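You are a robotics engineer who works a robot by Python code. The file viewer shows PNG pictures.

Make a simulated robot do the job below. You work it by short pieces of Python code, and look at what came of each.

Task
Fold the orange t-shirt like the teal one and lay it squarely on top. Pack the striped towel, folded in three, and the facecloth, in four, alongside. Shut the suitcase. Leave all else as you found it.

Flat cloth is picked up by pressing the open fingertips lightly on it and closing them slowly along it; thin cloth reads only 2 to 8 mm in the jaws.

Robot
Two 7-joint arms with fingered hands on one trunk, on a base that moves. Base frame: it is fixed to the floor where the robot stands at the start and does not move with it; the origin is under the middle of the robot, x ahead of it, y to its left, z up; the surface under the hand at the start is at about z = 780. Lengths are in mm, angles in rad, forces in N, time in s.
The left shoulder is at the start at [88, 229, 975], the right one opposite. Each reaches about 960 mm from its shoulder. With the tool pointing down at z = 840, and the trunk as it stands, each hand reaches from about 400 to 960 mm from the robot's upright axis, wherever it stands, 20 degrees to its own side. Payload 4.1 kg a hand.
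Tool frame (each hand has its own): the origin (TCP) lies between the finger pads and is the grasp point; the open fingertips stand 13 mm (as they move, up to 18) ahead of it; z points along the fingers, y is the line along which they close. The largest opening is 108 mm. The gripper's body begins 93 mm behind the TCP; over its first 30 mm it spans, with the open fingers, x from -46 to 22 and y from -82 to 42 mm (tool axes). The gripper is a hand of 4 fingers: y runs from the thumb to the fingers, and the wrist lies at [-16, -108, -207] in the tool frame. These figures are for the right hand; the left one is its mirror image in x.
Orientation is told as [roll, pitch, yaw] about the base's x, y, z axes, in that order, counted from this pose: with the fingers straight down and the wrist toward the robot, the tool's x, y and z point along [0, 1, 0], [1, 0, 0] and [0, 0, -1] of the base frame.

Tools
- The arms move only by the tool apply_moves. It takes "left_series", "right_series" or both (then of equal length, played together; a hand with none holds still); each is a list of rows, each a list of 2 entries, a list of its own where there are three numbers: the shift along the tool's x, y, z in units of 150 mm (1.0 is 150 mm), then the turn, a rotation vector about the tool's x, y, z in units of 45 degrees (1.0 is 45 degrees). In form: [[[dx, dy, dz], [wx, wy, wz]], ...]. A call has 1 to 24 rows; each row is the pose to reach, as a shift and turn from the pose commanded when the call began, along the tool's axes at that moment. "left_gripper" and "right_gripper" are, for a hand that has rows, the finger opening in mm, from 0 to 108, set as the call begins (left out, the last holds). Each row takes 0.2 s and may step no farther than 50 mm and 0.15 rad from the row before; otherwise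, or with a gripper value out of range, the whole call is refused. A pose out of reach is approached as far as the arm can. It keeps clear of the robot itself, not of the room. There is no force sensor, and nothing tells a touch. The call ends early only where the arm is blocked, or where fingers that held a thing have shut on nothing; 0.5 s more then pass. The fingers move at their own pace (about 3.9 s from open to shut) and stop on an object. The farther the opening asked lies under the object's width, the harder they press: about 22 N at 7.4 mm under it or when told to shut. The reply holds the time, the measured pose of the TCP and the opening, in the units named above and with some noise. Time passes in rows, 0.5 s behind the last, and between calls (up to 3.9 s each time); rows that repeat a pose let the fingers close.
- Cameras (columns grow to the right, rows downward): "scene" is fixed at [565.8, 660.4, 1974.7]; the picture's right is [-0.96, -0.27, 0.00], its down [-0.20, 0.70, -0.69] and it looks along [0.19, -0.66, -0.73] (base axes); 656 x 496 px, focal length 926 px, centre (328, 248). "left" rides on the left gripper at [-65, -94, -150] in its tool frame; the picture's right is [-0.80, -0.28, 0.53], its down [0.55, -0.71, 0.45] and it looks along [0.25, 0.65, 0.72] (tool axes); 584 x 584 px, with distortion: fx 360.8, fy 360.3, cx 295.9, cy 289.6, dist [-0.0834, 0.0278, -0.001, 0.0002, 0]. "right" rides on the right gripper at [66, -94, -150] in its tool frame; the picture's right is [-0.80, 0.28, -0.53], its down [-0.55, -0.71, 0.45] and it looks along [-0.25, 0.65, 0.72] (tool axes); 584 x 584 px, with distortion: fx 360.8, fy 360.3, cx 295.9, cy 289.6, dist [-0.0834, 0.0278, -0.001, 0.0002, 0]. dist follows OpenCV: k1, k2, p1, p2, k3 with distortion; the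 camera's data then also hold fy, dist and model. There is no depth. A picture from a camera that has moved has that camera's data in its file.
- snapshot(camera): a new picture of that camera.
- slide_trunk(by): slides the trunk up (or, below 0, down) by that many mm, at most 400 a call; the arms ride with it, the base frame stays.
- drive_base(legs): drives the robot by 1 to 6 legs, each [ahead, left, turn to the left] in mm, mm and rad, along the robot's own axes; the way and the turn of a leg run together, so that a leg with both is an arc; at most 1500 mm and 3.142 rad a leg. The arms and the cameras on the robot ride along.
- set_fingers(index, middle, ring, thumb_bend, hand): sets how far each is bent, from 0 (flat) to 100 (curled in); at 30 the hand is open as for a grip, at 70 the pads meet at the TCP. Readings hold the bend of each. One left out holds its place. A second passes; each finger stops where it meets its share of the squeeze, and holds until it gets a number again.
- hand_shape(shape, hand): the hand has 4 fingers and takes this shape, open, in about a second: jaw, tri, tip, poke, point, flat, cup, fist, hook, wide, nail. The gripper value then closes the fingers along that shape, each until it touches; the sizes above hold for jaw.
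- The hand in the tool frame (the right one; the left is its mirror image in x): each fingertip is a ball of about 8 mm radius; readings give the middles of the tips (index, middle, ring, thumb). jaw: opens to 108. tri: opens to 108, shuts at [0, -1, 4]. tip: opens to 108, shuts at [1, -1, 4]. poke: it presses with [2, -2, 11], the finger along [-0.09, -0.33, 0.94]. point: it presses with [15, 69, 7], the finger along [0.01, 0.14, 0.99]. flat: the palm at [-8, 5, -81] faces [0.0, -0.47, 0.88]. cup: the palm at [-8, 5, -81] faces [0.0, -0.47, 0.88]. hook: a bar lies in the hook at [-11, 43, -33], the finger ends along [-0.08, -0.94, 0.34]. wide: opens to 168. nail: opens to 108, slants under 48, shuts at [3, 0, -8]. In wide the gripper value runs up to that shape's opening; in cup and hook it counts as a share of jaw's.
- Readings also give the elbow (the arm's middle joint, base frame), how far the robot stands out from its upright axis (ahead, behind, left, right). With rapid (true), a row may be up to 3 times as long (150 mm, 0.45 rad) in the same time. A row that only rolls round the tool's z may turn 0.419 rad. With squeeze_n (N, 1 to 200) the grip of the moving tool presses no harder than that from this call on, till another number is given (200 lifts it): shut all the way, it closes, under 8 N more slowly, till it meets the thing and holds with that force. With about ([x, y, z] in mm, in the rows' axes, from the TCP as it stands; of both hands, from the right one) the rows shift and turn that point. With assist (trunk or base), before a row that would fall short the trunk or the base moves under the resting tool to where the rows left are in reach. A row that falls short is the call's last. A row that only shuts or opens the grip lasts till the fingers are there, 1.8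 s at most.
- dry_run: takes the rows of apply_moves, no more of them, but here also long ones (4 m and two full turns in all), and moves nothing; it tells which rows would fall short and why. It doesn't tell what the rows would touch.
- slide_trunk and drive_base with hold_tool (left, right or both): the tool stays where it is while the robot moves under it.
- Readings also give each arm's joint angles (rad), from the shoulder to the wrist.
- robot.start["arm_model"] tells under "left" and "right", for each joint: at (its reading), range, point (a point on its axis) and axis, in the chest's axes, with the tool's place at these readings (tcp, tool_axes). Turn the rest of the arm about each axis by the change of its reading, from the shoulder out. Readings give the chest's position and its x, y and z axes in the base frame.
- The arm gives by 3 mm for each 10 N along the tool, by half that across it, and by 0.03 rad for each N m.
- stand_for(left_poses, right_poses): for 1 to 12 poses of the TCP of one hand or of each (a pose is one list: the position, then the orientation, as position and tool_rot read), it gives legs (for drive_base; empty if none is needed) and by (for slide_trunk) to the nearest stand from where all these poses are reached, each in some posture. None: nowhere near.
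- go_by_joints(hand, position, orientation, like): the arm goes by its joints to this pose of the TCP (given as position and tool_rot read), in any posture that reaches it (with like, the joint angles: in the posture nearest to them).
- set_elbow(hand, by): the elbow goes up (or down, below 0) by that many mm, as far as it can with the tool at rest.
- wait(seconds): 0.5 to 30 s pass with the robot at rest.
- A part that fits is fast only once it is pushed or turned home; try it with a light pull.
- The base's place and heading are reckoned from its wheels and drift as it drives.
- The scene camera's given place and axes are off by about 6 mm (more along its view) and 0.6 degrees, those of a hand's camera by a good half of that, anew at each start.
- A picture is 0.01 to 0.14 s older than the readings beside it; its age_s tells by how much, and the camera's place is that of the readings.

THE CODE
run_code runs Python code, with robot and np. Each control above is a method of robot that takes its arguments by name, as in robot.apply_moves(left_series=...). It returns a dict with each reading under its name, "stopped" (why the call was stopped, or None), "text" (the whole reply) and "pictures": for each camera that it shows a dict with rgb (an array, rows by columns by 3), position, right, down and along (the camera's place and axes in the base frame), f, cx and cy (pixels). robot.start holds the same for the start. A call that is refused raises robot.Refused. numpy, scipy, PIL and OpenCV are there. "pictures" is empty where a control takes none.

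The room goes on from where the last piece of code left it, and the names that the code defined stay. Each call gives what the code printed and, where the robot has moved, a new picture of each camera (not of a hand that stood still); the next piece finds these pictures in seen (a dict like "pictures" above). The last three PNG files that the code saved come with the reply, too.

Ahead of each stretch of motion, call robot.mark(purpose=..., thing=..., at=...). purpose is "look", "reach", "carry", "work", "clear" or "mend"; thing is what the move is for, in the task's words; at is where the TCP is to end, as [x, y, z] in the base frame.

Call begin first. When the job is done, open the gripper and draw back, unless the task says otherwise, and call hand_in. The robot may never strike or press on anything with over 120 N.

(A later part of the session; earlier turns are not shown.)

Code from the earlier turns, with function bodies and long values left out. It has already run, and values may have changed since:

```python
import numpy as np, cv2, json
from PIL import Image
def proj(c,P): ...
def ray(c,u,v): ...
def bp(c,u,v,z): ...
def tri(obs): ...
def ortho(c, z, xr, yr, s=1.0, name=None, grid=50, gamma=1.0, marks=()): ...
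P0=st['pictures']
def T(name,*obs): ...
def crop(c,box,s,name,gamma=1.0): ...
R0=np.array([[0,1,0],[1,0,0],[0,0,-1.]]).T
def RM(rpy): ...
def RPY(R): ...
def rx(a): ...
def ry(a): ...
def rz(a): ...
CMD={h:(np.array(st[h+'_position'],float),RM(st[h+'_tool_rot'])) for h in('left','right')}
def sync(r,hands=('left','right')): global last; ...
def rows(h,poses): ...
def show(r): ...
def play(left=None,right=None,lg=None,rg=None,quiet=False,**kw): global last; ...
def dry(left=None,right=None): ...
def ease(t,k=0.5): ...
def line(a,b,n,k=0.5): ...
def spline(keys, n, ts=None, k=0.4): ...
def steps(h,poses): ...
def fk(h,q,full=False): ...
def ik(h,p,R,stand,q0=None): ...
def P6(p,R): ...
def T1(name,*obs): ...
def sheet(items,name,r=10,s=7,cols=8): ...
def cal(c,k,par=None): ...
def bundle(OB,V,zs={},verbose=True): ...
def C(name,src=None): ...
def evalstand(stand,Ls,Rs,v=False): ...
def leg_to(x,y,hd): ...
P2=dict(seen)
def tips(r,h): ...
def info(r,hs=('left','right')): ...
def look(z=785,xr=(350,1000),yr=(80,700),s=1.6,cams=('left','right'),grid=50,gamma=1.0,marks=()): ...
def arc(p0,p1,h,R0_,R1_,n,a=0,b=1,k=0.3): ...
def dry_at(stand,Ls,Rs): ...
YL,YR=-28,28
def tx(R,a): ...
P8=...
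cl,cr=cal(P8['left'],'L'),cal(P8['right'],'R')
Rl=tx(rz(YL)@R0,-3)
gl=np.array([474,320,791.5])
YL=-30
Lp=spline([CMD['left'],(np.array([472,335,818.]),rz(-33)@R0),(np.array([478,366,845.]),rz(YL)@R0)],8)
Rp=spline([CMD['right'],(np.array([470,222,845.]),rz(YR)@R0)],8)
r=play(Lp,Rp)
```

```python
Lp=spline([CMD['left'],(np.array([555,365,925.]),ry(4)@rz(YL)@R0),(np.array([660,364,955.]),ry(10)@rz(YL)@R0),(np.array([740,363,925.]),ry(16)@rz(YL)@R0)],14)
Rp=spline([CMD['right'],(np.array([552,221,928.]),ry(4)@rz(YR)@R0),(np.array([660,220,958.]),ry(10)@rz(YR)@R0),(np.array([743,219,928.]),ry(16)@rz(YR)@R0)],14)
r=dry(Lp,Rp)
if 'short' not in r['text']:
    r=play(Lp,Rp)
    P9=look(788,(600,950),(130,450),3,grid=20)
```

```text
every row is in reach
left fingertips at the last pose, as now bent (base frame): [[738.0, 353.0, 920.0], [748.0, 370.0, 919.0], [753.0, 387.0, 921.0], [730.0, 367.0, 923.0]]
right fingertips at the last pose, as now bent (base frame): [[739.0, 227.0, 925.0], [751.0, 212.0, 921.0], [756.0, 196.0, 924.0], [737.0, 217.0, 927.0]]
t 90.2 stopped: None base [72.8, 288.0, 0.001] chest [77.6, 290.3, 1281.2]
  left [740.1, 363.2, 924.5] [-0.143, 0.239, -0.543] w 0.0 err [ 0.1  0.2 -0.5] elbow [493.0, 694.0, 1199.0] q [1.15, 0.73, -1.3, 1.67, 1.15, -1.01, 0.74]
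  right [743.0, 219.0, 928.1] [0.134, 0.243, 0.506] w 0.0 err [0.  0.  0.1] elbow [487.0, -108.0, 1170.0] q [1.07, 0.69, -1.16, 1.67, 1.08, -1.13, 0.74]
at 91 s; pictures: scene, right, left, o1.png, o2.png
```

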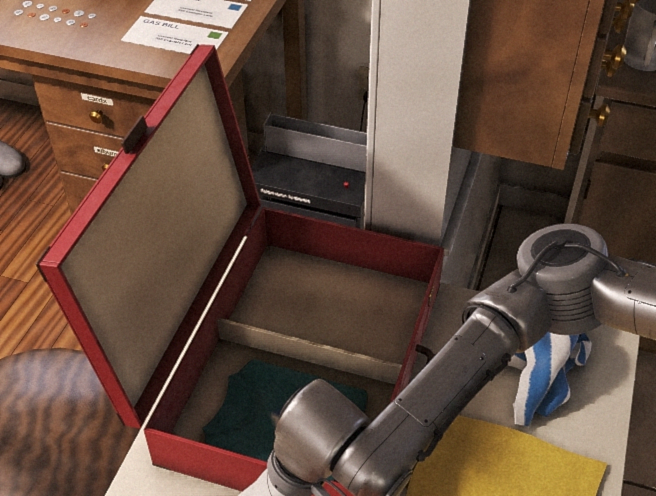

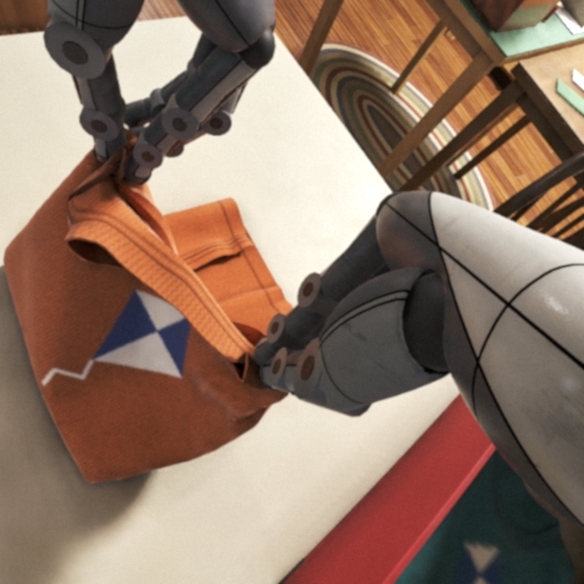

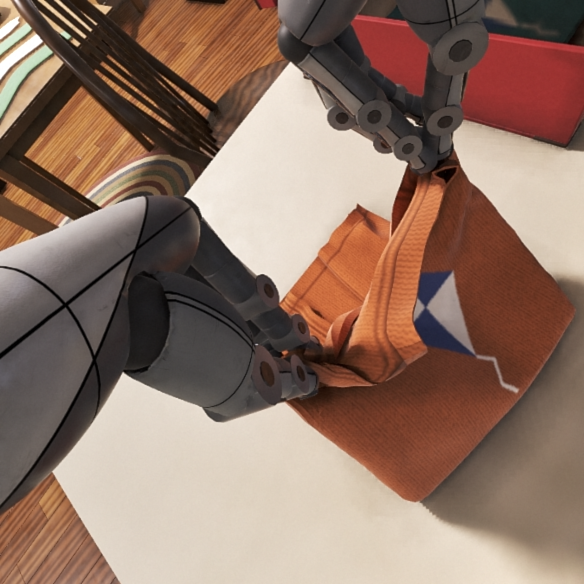

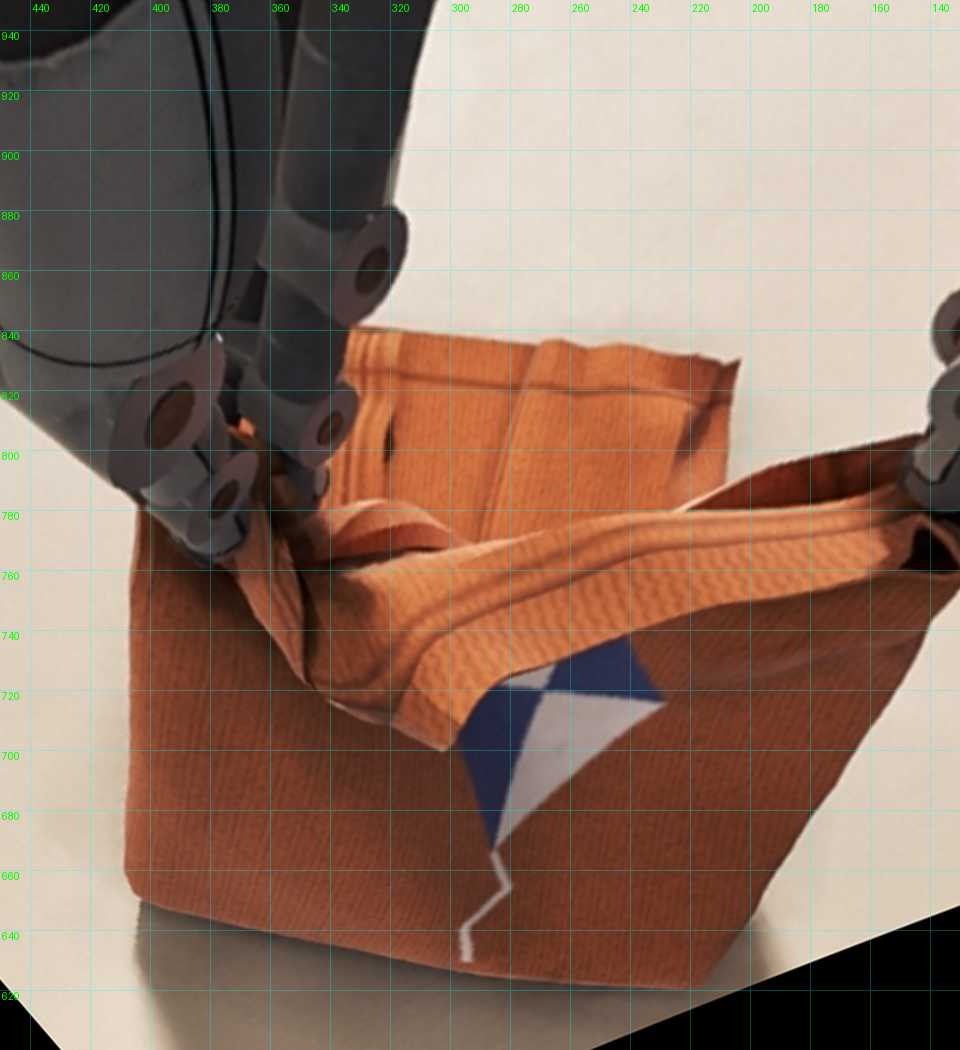

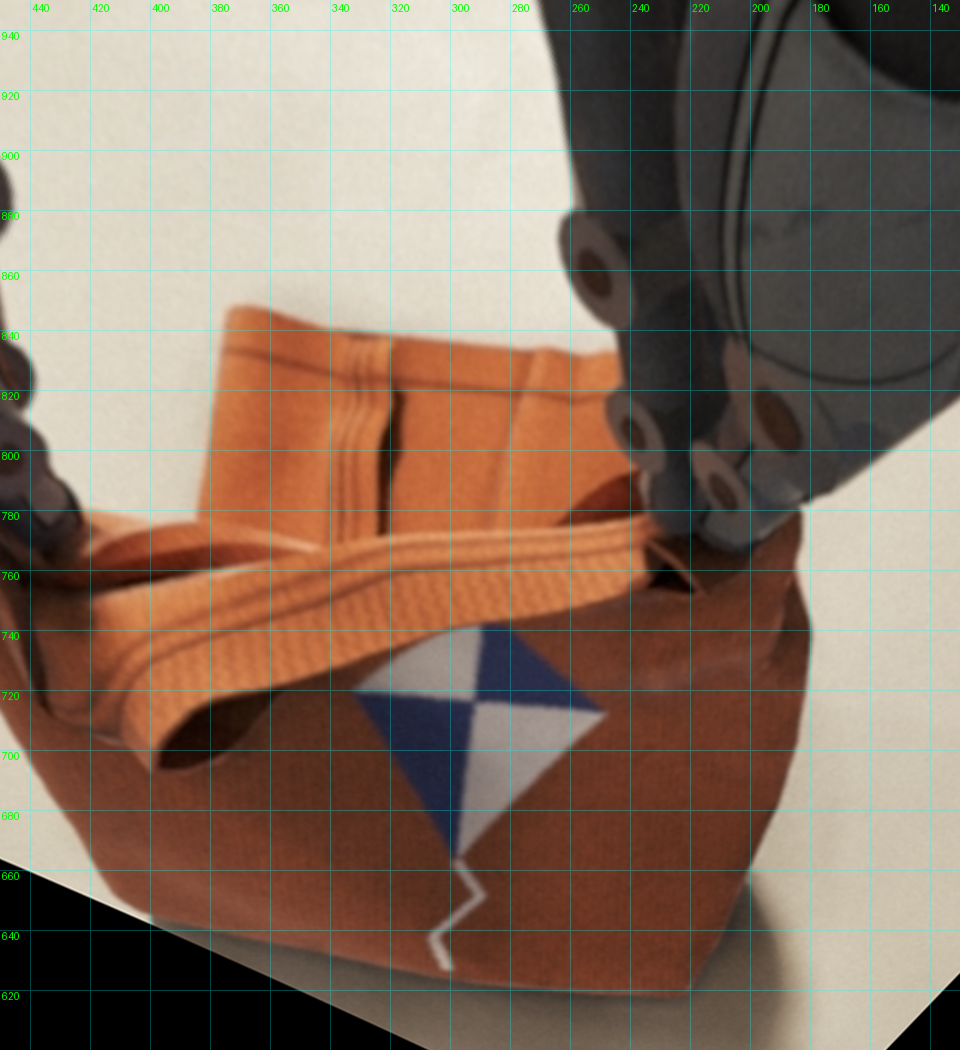

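```python
r=robot.slide_trunk(by=-140,hold_tool='both'); sync(r); show(r)
Lp=spline([CMD['left'],(np.array([795,366,872.]),ry(27)@rz(YL)@R0),(np.array([823,366,818.]),ry(35)@rz(YL)@R0)],10)
Rp=spline([CMD['right'],(np.array([792,221,874.]),ry(27)@rz(YR)@R0),(np.array([816,222,818.]),ry(35)@rz(YR)@R0)],10)
r=dry(Lp,Rp)
if 'short' not in r['text']:
    r=play(Lp,Rp); info(r)
    P10=look(800,(580,930),(130,450),3,grid=20)
```

```text
t 93.6 stopped: None base [72.8, 288.0, 0.001] chest [77.2, 290.4, 1140.7]
  left [740.5, 363.3, 924.2] [-0.143, 0.239, -0.543] w 0.0 err [0. 0. 0.] elbow [501.0, 705.0, 1142.0] q [1.34, 0.83, -1.21, 1.77, 1.36, -1.17, 0.76]
  right [743.9, 219.3, 928.4] [0.134, 0.243, 0.506] w 0.0 err [0. 0. 0.] elbow [503.0, -117.0, 1110.0] q [1.25, 0.78, -1.07, 1.77, 1.28, -1.3, 0.77]
every row is in reach
left fingertips at the last pose, as now bent (base frame): [[819.0, 356.0, 815.0], [828.0, 373.0, 811.0], [834.0, 390.0, 811.0], [814.0, 370.0, 820.0]]
right fingertips at the last pose, as now bent (base frame): [[810.0, 230.0, 816.0], [820.0, 215.0, 808.0], [826.0, 198.0, 810.0], [809.0, 219.0, 818.0]]
t 97.2 stopped: None base [72.8, 288.0, 0.001] chest [78.2, 290.1, 1140.7]
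  left [825.4, 365.8, 816.6] [-0.335, 0.524, -0.613] w 0.0 err [ 2.4 -0.2 -1.4] elbow [541.0, 525.0, 1093.0] q [1.38, 0.32, -1.17, 0.64, 1.67, -1.35, 0.08]
  right [815.0, 221.2, 817.2] [0.316, 0.534, 0.573] w 0.0 err [-1.  -0.8 -0.8] elbow [538.0, 30.0, 1077.0] q [1.31, 0.38, -1.08, 0.83, 1.54, -1.38, 0.24]
left tips [[821.0, 355.1, 813.3], [829.9, 372.0, 809.4], [836.3, 388.9, 808.6], [816.6, 369.3, 818.7]] bend [67.0, 71.0, 72.0, 70.0]
right tips [[809.8, 229.6, 815.7], [820.3, 215.0, 807.9], [825.7, 198.0, 810.3], [808.5, 219.0, 818.8]] bend [70.0, 70.0, 72.0, 70.0]
at 98 s; pictures: scene, right, left, o1.png, o2.png
```

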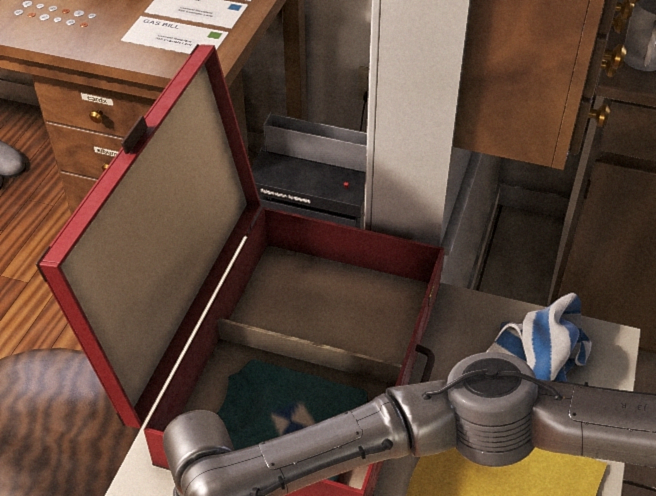

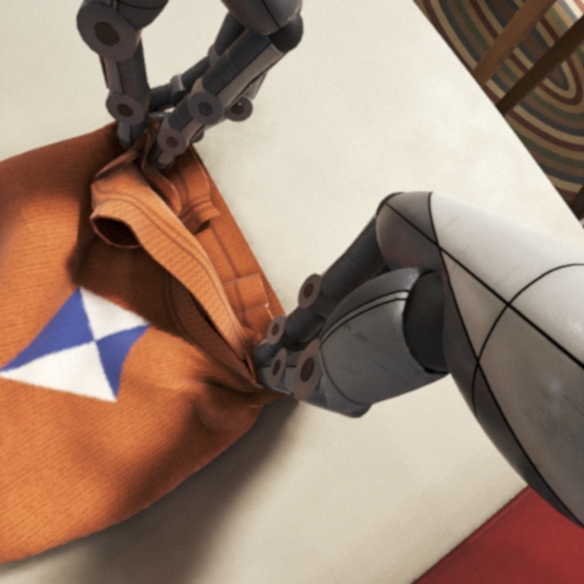

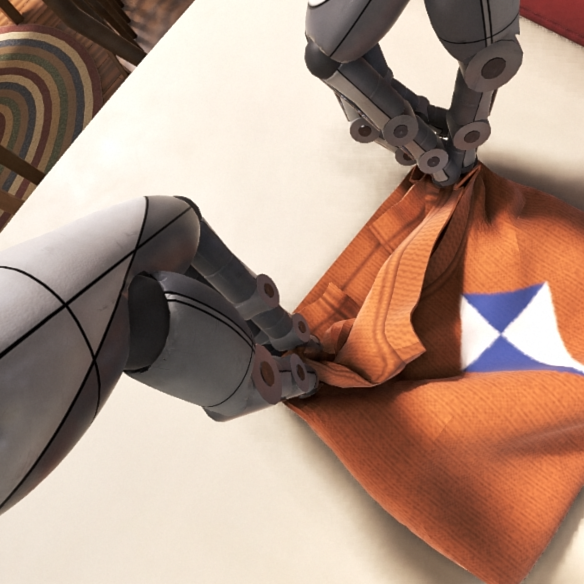

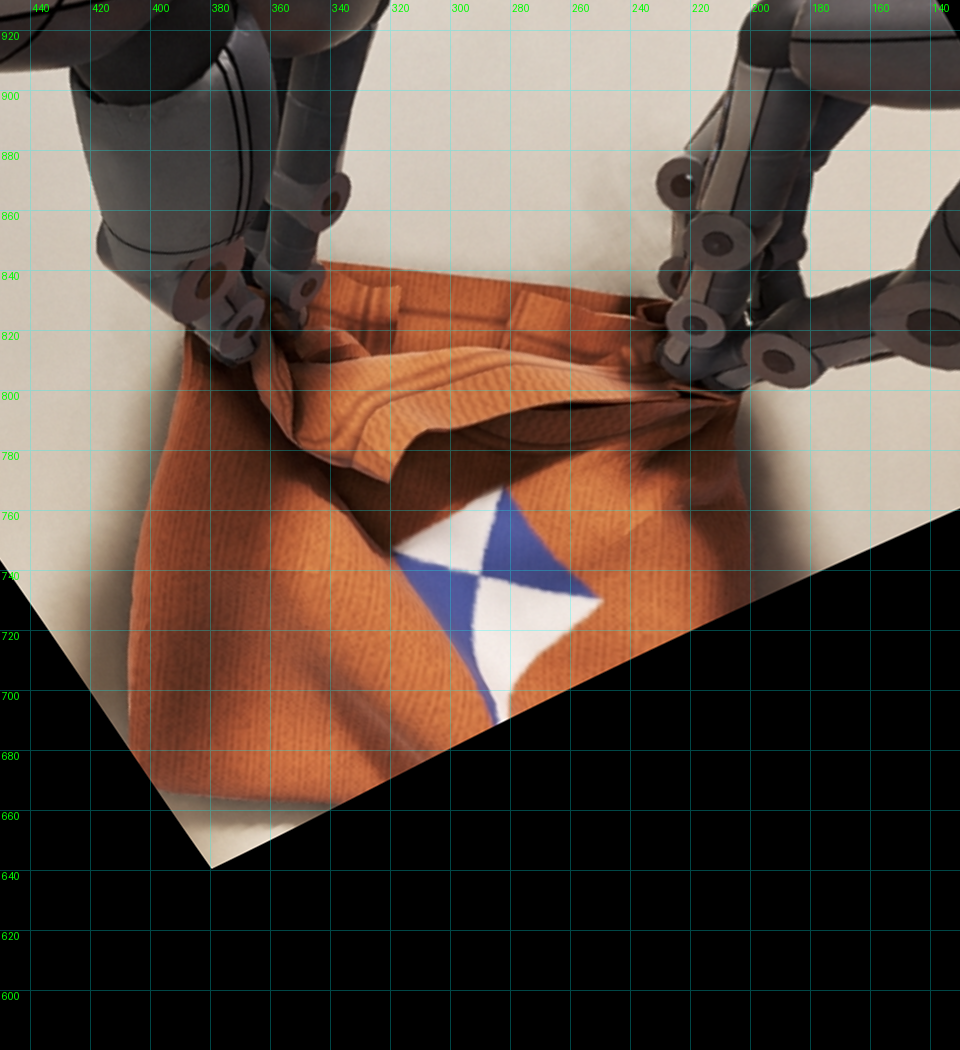

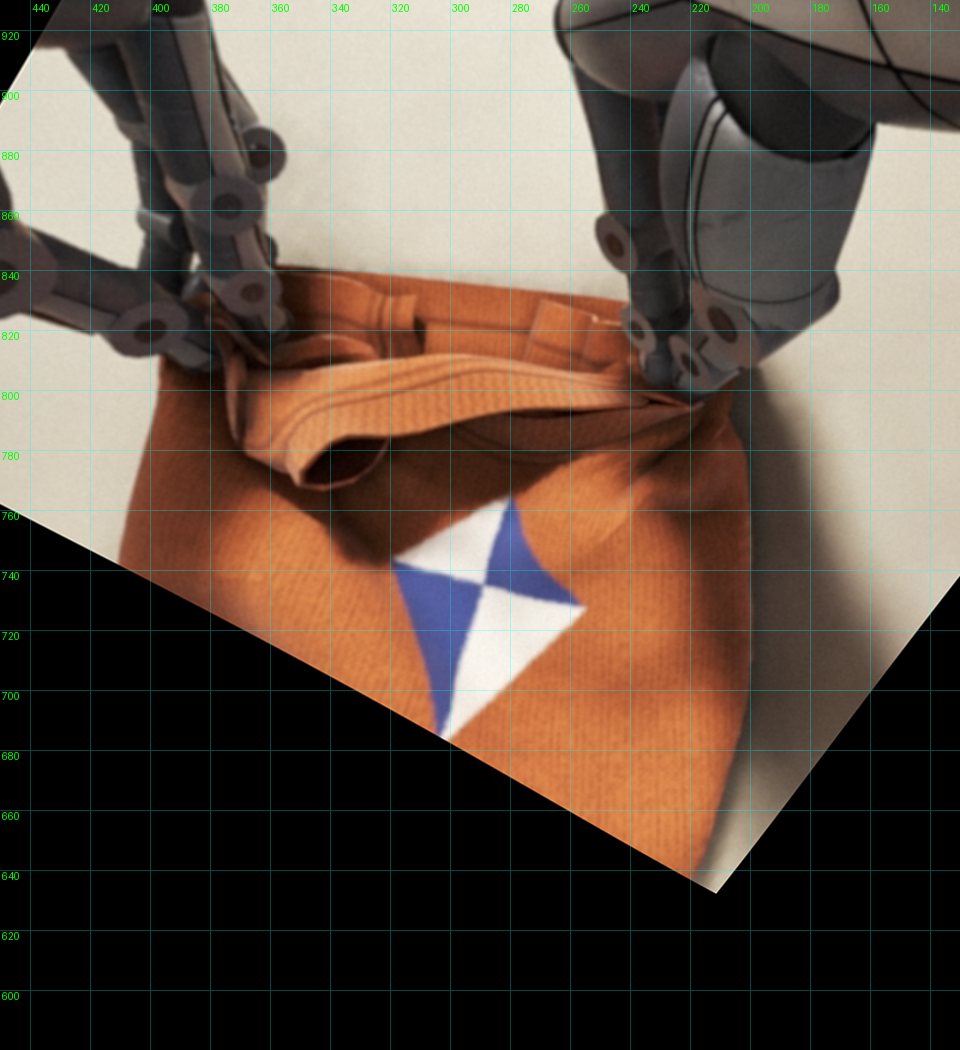

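```python
cl,cr=cal(P10['left'],'L'),cal(P10['right'],'R')
T1('kite c',(cl,501,332),(cr,97,340))
robot.mark(purpose='clear',thing='orange t-shirt',at=[800,372,930])
r=play([CMD['left']]*4,[CMD['right']]*4,lg=24,rg=24,quiet=True)
pl,pr=CMD['left'][0],CMD['right'][0]
Lp=spline([CMD['left'],(pl+[14,4,30],ry(30)@rz(YL)@R0),(pl+[10,8,70],ry(20)@rz(YL)@R0),(np.array([800,380,930.]),ry(10)@rz(YL)@R0)],9)
Rp=spline([CMD['right'],(pr+[14,-4,30],ry(30)@rz(YR)@R0),(pr+[10,-8,70],ry(20)@rz(YR)@R0),(np.array([795,205,930.]),ry(10)@rz(YR)@R0)],9)
r=dry(Lp,Rp)
if 'short' not in r['text']:
    r=play(Lp,Rp)
    P11=look(800,(580,930),(130,450),3,grid=20)
```

```text
kite c [737. 289. 798.] [0.9 0.9]
every row is in reach
left fingertips at the last pose, as now bent (base frame): [[811.0, 363.0, 924.0], [820.0, 378.0, 923.0], [830.0, 394.0, 925.0], [783.0, 391.0, 930.0]]
right fingertips at the last pose, as now bent (base frame): [[806.0, 221.0, 923.0], [816.0, 205.0, 922.0], [824.0, 190.0, 924.0], [777.0, 194.0, 930.0]]
t 102.6 stopped: None base [72.8, 288.0, 0.001] chest [77.6, 290.4, 1143.5]
  left [799.7, 380.7, 930.4] [-0.086, 0.155, -0.527] w 24.4 err [-0.3  0.7  0.4] elbow [506.0, 695.0, 1148.0] q [1.36, 0.8, -1.23, 1.62, 1.32, -1.09, 0.65]
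  right [794.8, 204.5, 928.9] [0.084, 0.157, 0.49] w 24.4 err [-0.2 -0.5 -1.1] elbow [506.0, -109.9, 1110.0] q [1.26, 0.76, -1.08, 1.65, 1.21, -1.22, 0.68]
at 103 s; pictures: scene, right, left, o1.png, o2.png
```

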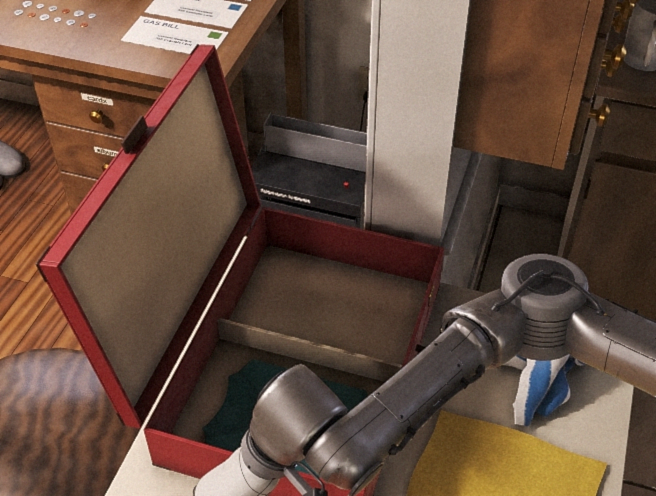

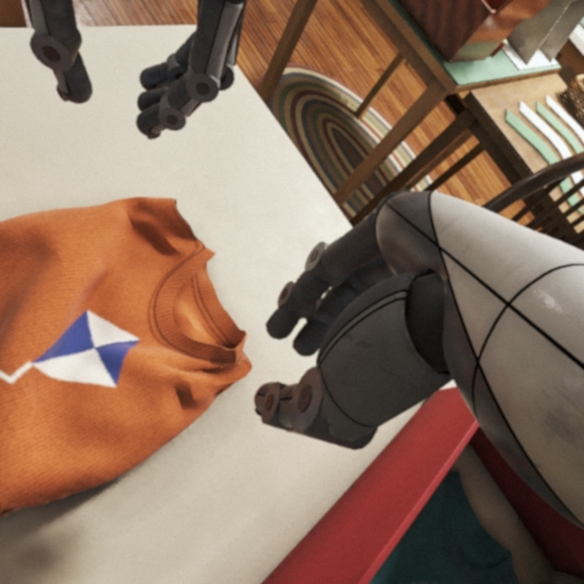

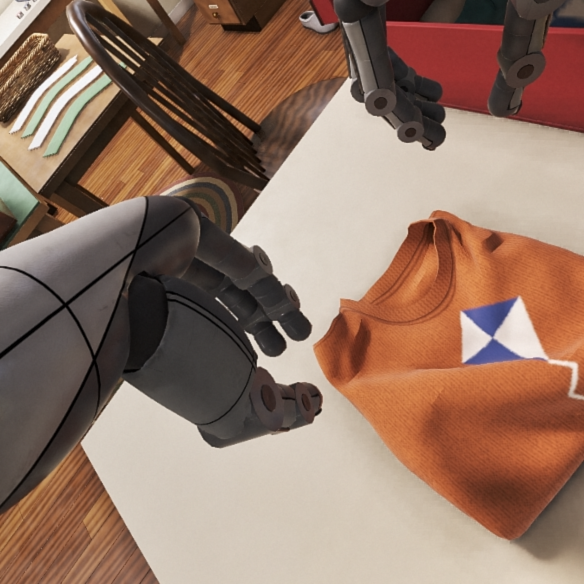

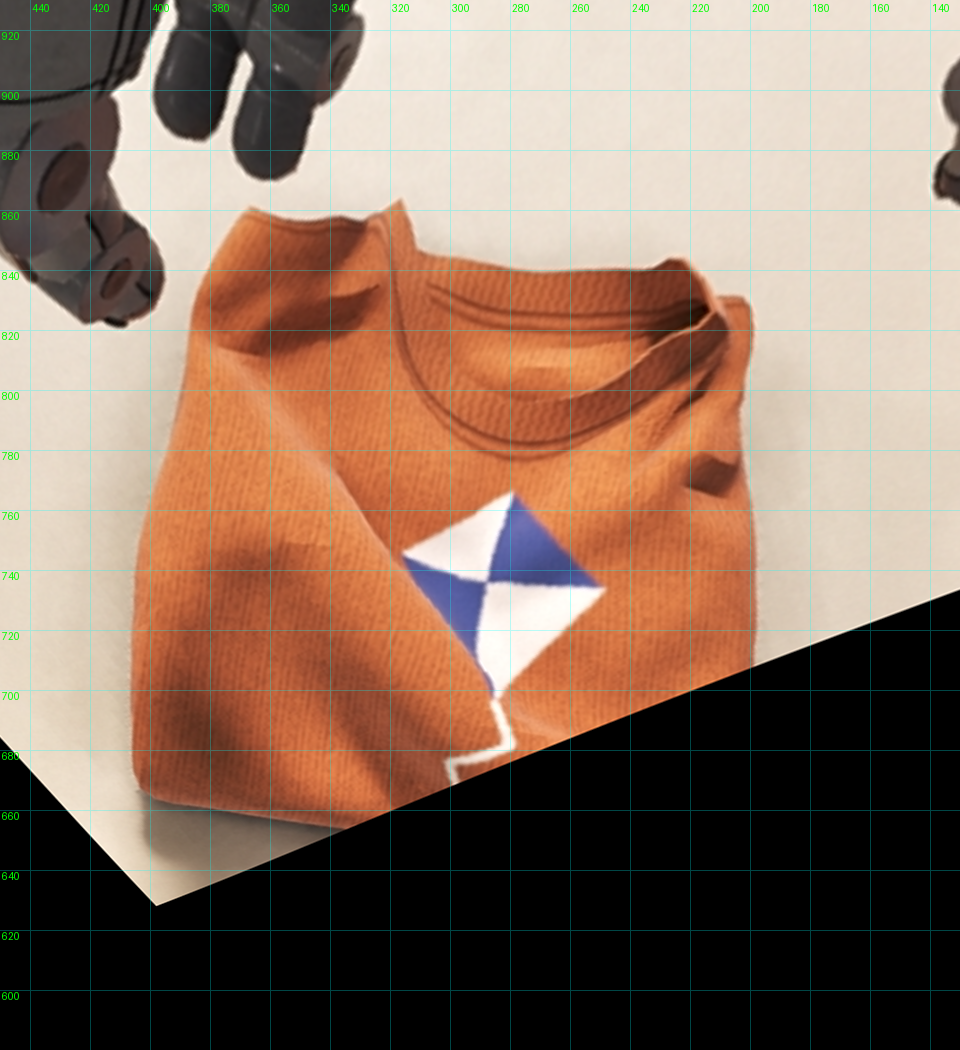

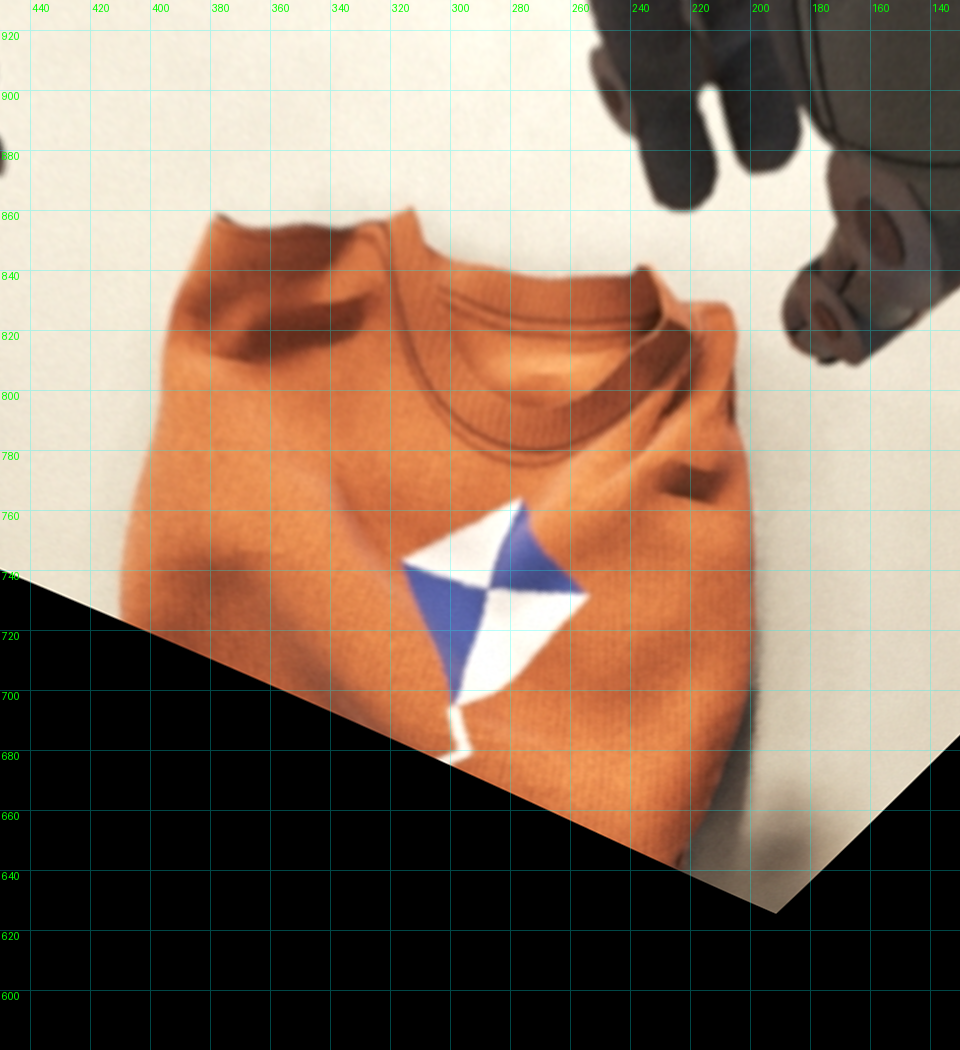

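```python
YL,YR=-27,28
dl=(rz(YL)@R0)[:,1]; dr=(rz(YR)@R0)[:,1]
gl=np.array([806,361,793.])+39*dl; gr=np.array([794,223,793.])+37*dr
Rl=tx(rz(YL)@R0,2.5); Rr_=tx(rz(YR)@R0,2.5)
Lp=spline([CMD['left'],(gl+[0,0,45],Rl),(gl,Rl)],11,ts=[0,1.3,2.3],k=0.6)
Rp=spline([CMD['right'],(gr+[0,0,45],Rr_),(gr,Rr_)],11,ts=[0,1.3,2.3],k=0.6)
r=dry(Lp,Rp)
if 'short' not in r['text']:
    robot.mark(purpose='reach',thing='orange t-shirt',at=gl.tolist())
    r=play(Lp,Rp,lg=62,rg=58); info(r)
```

```text
every row is in reach
left fingertips at the last pose, as now bent (base frame): [[853.0, 327.0, 789.0], [862.0, 343.0, 788.0], [870.0, 359.0, 792.0], [823.0, 354.0, 791.0]]
right fingertips at the last pose, as now bent (base frame): [[839.0, 257.0, 787.0], [848.0, 240.0, 787.0], [856.0, 225.0, 791.0], [808.0, 229.0, 790.0]]
t 105.2 stopped: None base [72.8, 288.0, 0.001] chest [75.7, 290.3, 1140.8]
  left [839.8, 344.4, 796.2] [0.005, 0.052, -0.47] w 62.1 err [-0.9  1.1  3.2] elbow [516.0, 641.0, 1062.0] q [1.22, 0.6, -1.35, 1.41, 0.95, -0.89, 0.77]
  right [825.3, 239.9, 795.8] [0.0, 0.049, 0.489] w 56.0 err [-1.4 -0.5  2.8] elbow [505.0, -66.0, 1030.0] q [1.12, 0.59, -1.21, 1.47, 0.87, -0.99, 0.71]
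left tips [[869.0, 319.0, 790.1], [877.6, 335.4, 790.4], [888.1, 351.8, 793.8], [805.7, 365.8, 794.9]] bend [47.0, 47.0, 47.0, 46.0]
right tips [[853.1, 264.5, 790.4], [862.8, 247.9, 790.0], [870.5, 233.5, 794.6], [794.8, 218.6, 793.9]] bend [49.0, 49.0, 49.0, 49.0]
at 105 s; pictures: scene, right, left
```

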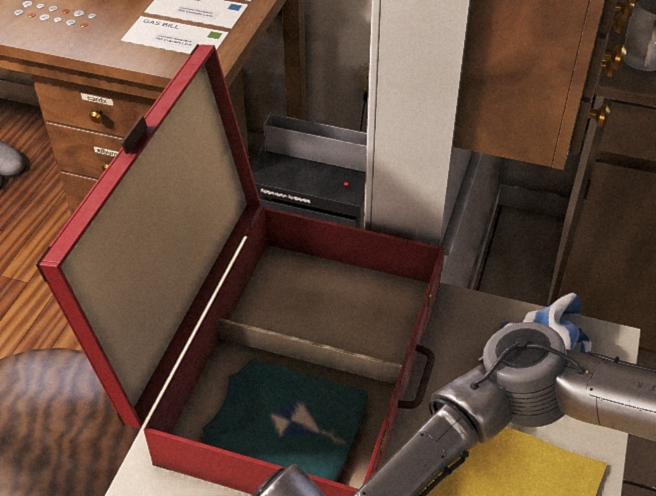

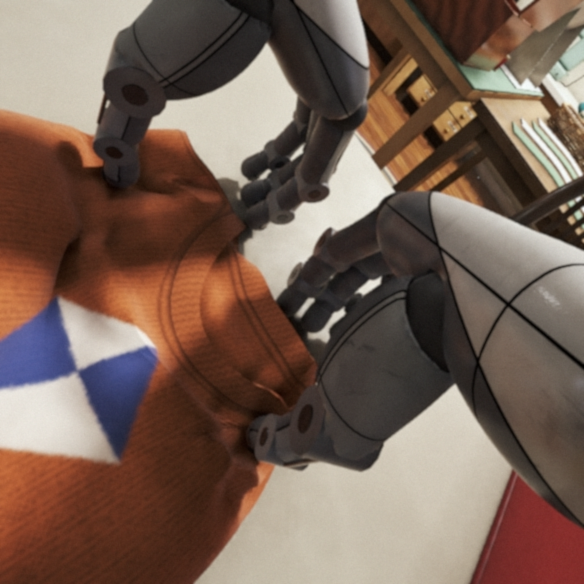

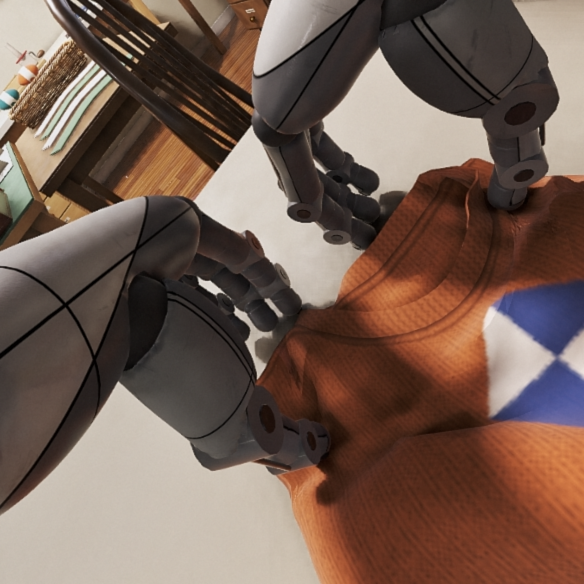

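```python
robot.mark(purpose='carry',thing='orange t-shirt',at=[895,0,830])
gl=CMD['left'][0]-30*dl; gr=CMD['right'][0]-28*dr
Lp=line(CMD['left'],(gl,CMD['left'][1]),11,0); Rp=line(CMD['right'],(gr,CMD['right'][1]),11,0)
Lp+=[Lp[-1]]*2; Rp+=[Rp[-1]]*2
r=play(Lp,Rp,lg=0,rg=0,squeeze_n=22); info(r)
A=robot.snapshot(camera='right')['pictures']['right']; Image.fromarray(A['rgb']).save('c1.png')
A=robot.snapshot(camera='left')['pictures']['left']; Image.fromarray(A['rgb']).save('c2.png')
Lp=line(CMD['left'],(gl+[-12,1,55],rz(YL)@R0),5); Rp=line(CMD['right'],(gr+[-12,0,55],rz(YR)@R0),5)
r=play(Lp,Rp); info(r)
```

```text
t 108.2 stopped: None base [72.8, 288.0, 0.001] chest [75.2, 290.3, 1140.6]
  left [812.8, 357.0, 797.9] [0.0, 0.049, -0.47] w 0.0 err [-1.2  0.1  4.9] elbow [504.0, 670.0, 1058.0] q [1.18, 0.67, -1.34, 1.54, 0.89, -0.92, 0.83]
  right [801.0, 227.5, 797.3] [0.002, 0.045, 0.489] w 0.0 err [-0.9  0.3  4.3] elbow [493.0, -91.0, 1025.0] q [1.08, 0.65, -1.2, 1.59, 0.83, -1.01, 0.76]
left tips [[815.0, 349.6, 792.7], [822.3, 366.0, 792.9], [825.0, 381.4, 797.5], [800.8, 363.1, 796.3]] bend [70.0, 70.0, 72.0, 66.0]
right tips [[801.1, 235.3, 791.9], [811.1, 219.7, 792.2], [813.5, 203.3, 797.3], [790.1, 221.7, 795.4]] bend [70.0, 70.0, 72.0, 67.0]
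t 109.8 stopped: None base [72.8, 288.0, 0.001] chest [77.2, 290.2, 1142.1]
  left [801.5, 358.3, 848.8] [0.004, 0.005, -0.471] w 0.0 err [-0.5  0.4  0.8] elbow [499.0, 692.0, 1080.0] q [1.2, 0.74, -1.3, 1.69, 0.87, -0.98, 0.89]
  right [789.2, 226.3, 847.5] [0.0, 0.007, 0.485] w 0.0 err [-0.7 -0.9 -0.5] elbow [491.0, -111.0, 1047.0] q [1.1, 0.72, -1.16, 1.73, 0.83, -1.07, 0.83]
left tips [[802.9, 349.3, 843.8], [808.4, 362.4, 842.7], [813.7, 382.7, 848.5], [789.6, 364.4, 846.6]] bend [70.0, 70.0, 72.0, 66.0]
right tips [[788.8, 236.7, 842.7], [798.8, 221.7, 840.9], [801.6, 202.1, 847.5], [778.4, 220.6, 845.1]] bend [69.0, 70.0, 72.0, 68.0]
at 110 s; pictures: scene, right, left, c1.png, c2.png
```

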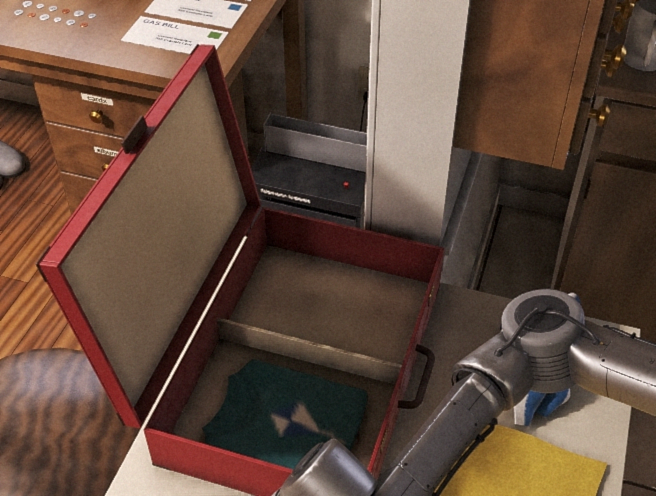

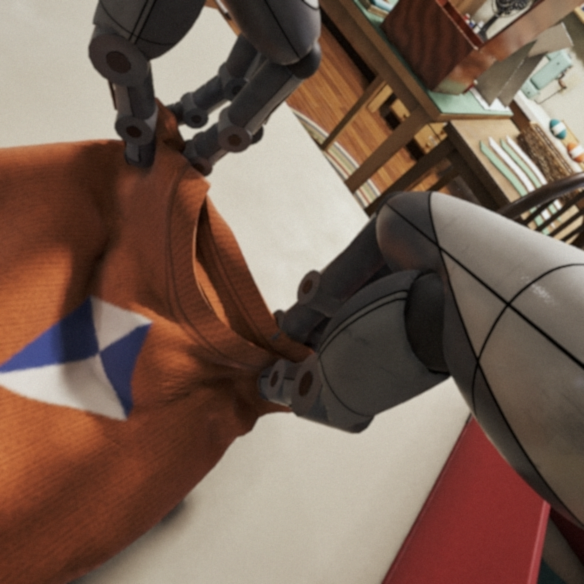

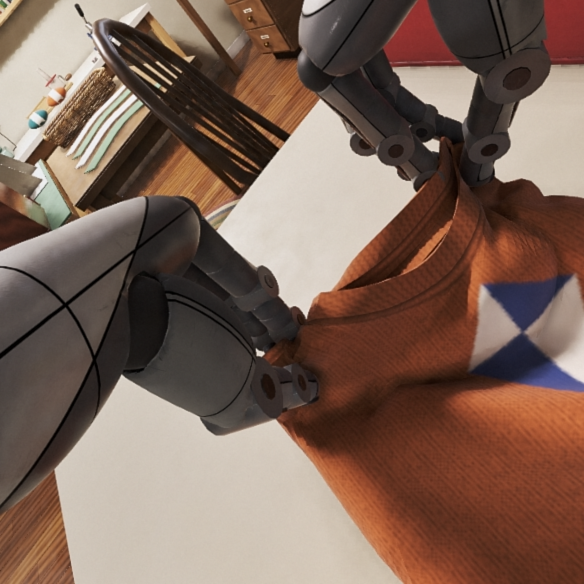

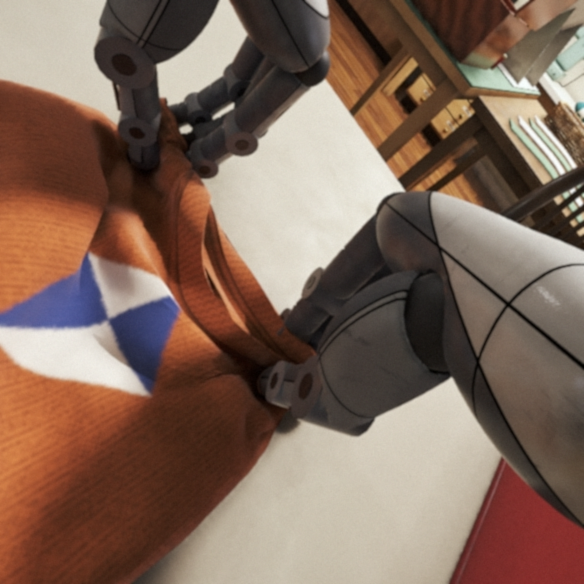

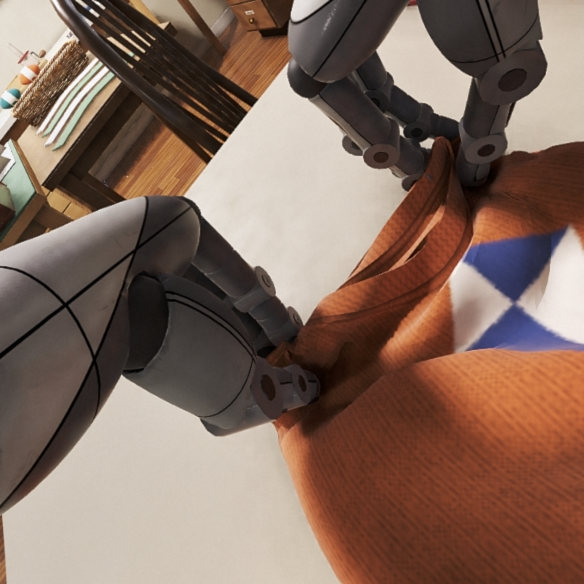

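```python
Lp=spline([CMD['left'],(np.array([760,360,920.]),rz(YL)@R0),(np.array([735,352,1000.]),rz(-25)@R0)],10)
Rp=spline([CMD['right'],(np.array([748,229,920.]),rz(YR)@R0),(np.array([727,220,1000.]),rz(30)@R0)],10)
r=dry(Lp,Rp)
if 'short' not in r['text']:
    r=play(Lp,Rp); info(r)
S2=cal(P2['scene'],'S')
ortho(S2,800,(680,1000),(-200,80),3.0,'o3.png',grid=20,gamma=0.55)
```

```text
every row is in reach
left fingertips at the last pose, as now bent (base frame): [[733.0, 341.0, 996.0], [742.0, 355.0, 995.0], [746.0, 376.0, 1001.0], [722.0, 358.0, 997.0]]
right fingertips at the last pose, as now bent (base frame): [[724.0, 231.0, 995.0], [735.0, 211.0, 994.0], [740.0, 196.0, 1000.0], [716.0, 215.0, 997.0]]
t 116.4 stopped: None base [72.8, 288.0, 0.001] chest [76.8, 290.3, 1141.8]
  left [735.0, 351.8, 1000.4] [-0.002, 0.002, -0.436] w 0.0 err [ 0.  -0.2  0.4] elbow [492.0, 721.0, 1172.0] q [1.4, 0.89, -1.2, 2.0, 1.06, -1.22, 1.05]
  right [726.7, 219.6, 999.8] [-0.002, 0.0, 0.518] w 0.0 err [-0.3 -0.4 -0.2] elbow [488.0, -148.0, 1134.0] q [1.27, 0.89, -1.04, 2.03, 1.06, -1.29, 0.9]
left tips [[733.5, 340.7, 995.5], [741.8, 356.1, 994.3], [746.3, 376.6, 999.9], [722.0, 357.5, 996.3]] bend [69.0, 69.0, 72.0, 69.0]
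right tips [[726.2, 231.4, 994.9], [734.1, 209.9, 994.5], [739.9, 195.8, 999.9], [718.8, 215.8, 996.8]] bend [67.0, 71.0, 72.0, 69.0]
at 116 s; pictures: scene, right, left, o3.png
```

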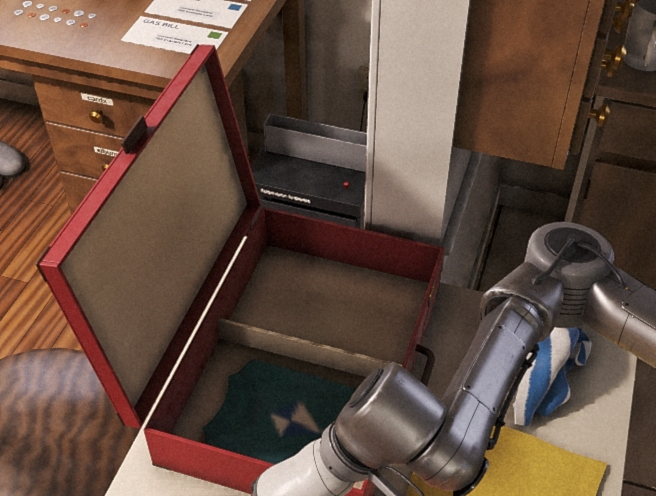

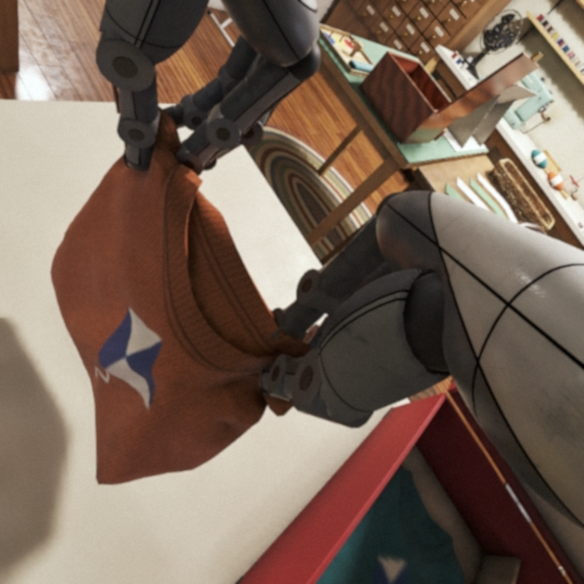

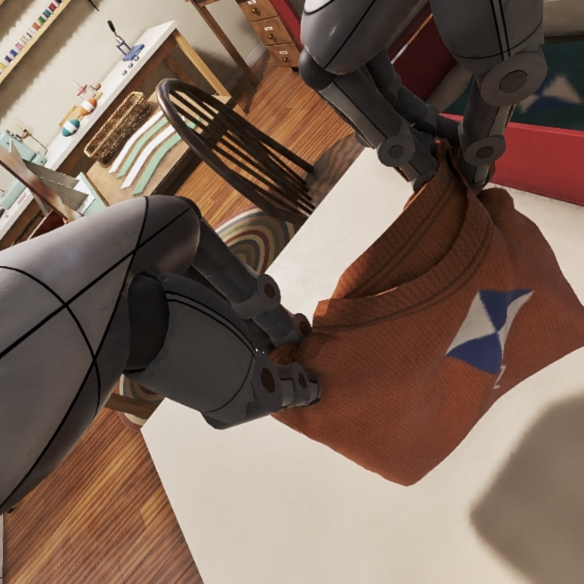

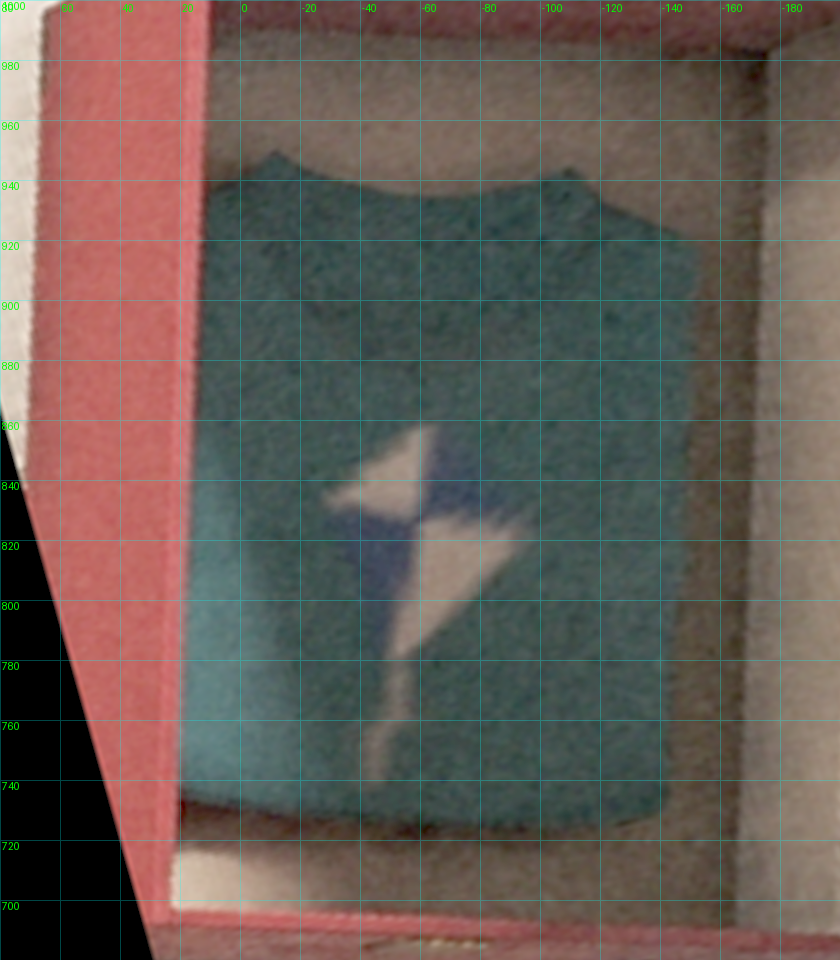

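```python
YL,YR=-24,31
def pair(x,y,z,t,yaw=-3,w=66):
    a=np.radians(yaw); o=np.array([-np.sin(a),np.cos(a),0])*w; p=np.array([x,y,z],float)
    return (p+o,ry(t)@rz(YL)@R0),(p-o,ry(t)@rz(YR)@R0)
seq=[pair(745,-58,1100,0),pair(745,-58,985,0),pair(820,-62,915,10),pair(892,-66,832,20),pair(905,-66,870,18),pair(860,-66,960,5)]
Lk=[s[0] for s in seq]; Rk=[s[1] for s in seq]
for stand in((150,100,0,1140),(170,100,-0.1,1140),(170,60,-0.1,1140),(190,130,-0.15,1140),(170,130,-0.2,1140)):
    print(stand,evalstand(stand,Lk,Rk),dry_at(stand,Lk,Rk))
evalstand((170,100,-0.1,1140),Lk,Rk,True)
Sc=cal(P2['scene'],'S'); R0c=cal(P0['right'],'R'); S0c=cal(P0['scene'],'S')
T1('brown',(S0c,564.8,168.8),(R0c,214,564))
for y in(-420,-440,-460):
    out=[]
    for u,v in[(367,228),(441,240),(467,0),(371,0),(564,168),(590,20),(454,148)]:
        d=ray(Sc,u,v); out.append((Sc['position']+d*(y-Sc['position'][1])/d[1]).round().tolist())
    print(y,out)
```

```text
(150, 100, 0, 1140) [(np.float64(0.0), 0.54, 0.86), (np.float64(0.0), 0.27, 1.27)] every row is in reach
(170, 100, -0.1, 1140) [(np.float64(0.0), 0.39, 1.21), (np.float64(0.0), 0.28, 1.25)] every row is in reach
(170, 60, -0.1, 1140) [(np.float64(0.0), 0.32, 1.31), (np.float64(0.0), 0.27, 1.27)] every row is in reach
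(190, 130, -0.15, 1140) [(np.float64(0.0), 0.36, 1.32), (np.float64(0.0), 0.27, 1.28)] every row is in reach
(170, 130, -0.2, 1140) [(np.float64(0.0), 0.37, 1.29), (np.float64(0.0), 0.37, 1.06)] every row is in reach
left [ 748.    8. 1100.] 0.0 [ 1.65  0.74 -1.16  2.07  1.19 -1.5   1.38] [ 648.  404. 1243.]
left [748.   8. 985.] 0.0 [ 1.47  0.69 -1.3   2.12  0.93 -1.43  1.46] [ 656.  409. 1168.]
left [823.   4. 915.] 0.0 [ 1.39  0.61 -1.3   1.76  1.07 -1.25  1.2 ] [ 659.  388. 1129.]
left [895.  -0. 832.] 0.0 [ 1.34  0.41 -1.28  1.21  1.28 -1.15  0.81] [ 658.  320. 1086.]
left [908.  -0. 870.] 0.0 [ 1.39  0.42 -1.26  1.21  1.29 -1.17  0.81] [ 662.  320. 1107.]
left [863.  -0. 960.] 0.0 [ 1.42  0.58 -1.23  1.66  1.04 -1.28  1.11] [ 661.  375. 1139.]
right [ 742. -124. 1100.] 0.0 [ 1.3   1.19 -0.82  2.17  1.44 -1.3   0.66] [ 459. -450. 1194.]
right [ 742. -124.  985.] 0.0 [ 1.08  1.15 -0.91  2.23  1.17 -1.18  0.7 ] [ 448. -459. 1127.]
right [ 817. -128.  915.] 0.0 [ 1.11  0.95 -0.99  1.83  1.31 -1.18  0.46] [ 502. -410. 1096.]
right [ 889. -132.  832.] 0.0 [ 1.17  0.68 -1.03  1.25  1.44 -1.23  0.14] [ 559. -324. 1065.]
right [ 902. -132.  870.] 0.0 [ 1.21  0.69 -1.01  1.25  1.45 -1.25  0.14] [ 564. -324. 1084.]
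right [ 857. -132.  960.] 0.0 [ 1.15  0.91 -0.91  1.74  1.29 -1.21  0.39] [ 516. -396. 1104.]
brown [ 505. -438. 1054.] [1.4 1.4]
-420 [[800.0, -420.0, 865.0], [673.0, -420.0, 871.0], [678.0, -420.0, 1323.0], [808.0, -420.0, 1302.0], [506.0, -420.0, 1070.0], [518.0, -420.0, 1320.0], [671.0, -420.0, 1071.0]]
-440 [[805.0, -440.0, 845.0], [675.0, -440.0, 850.0], [680.0, -440.0, 1311.0], [812.0, -440.0, 1289.0], [505.0, -440.0, 1053.0], [518.0, -440.0, 1308.0], [673.0, -440.0, 1054.0]]
-460 [[809.0, -460.0, 824.0], [677.0, -460.0, 830.0], [683.0, -460.0, 1299.0], [817.0, -460.0, 1277.0], [504.0, -460.0, 1036.0], [517.0, -460.0, 1296.0], [675.0, -460.0, 1038.0]]
at 119 s; pictures: scene
```

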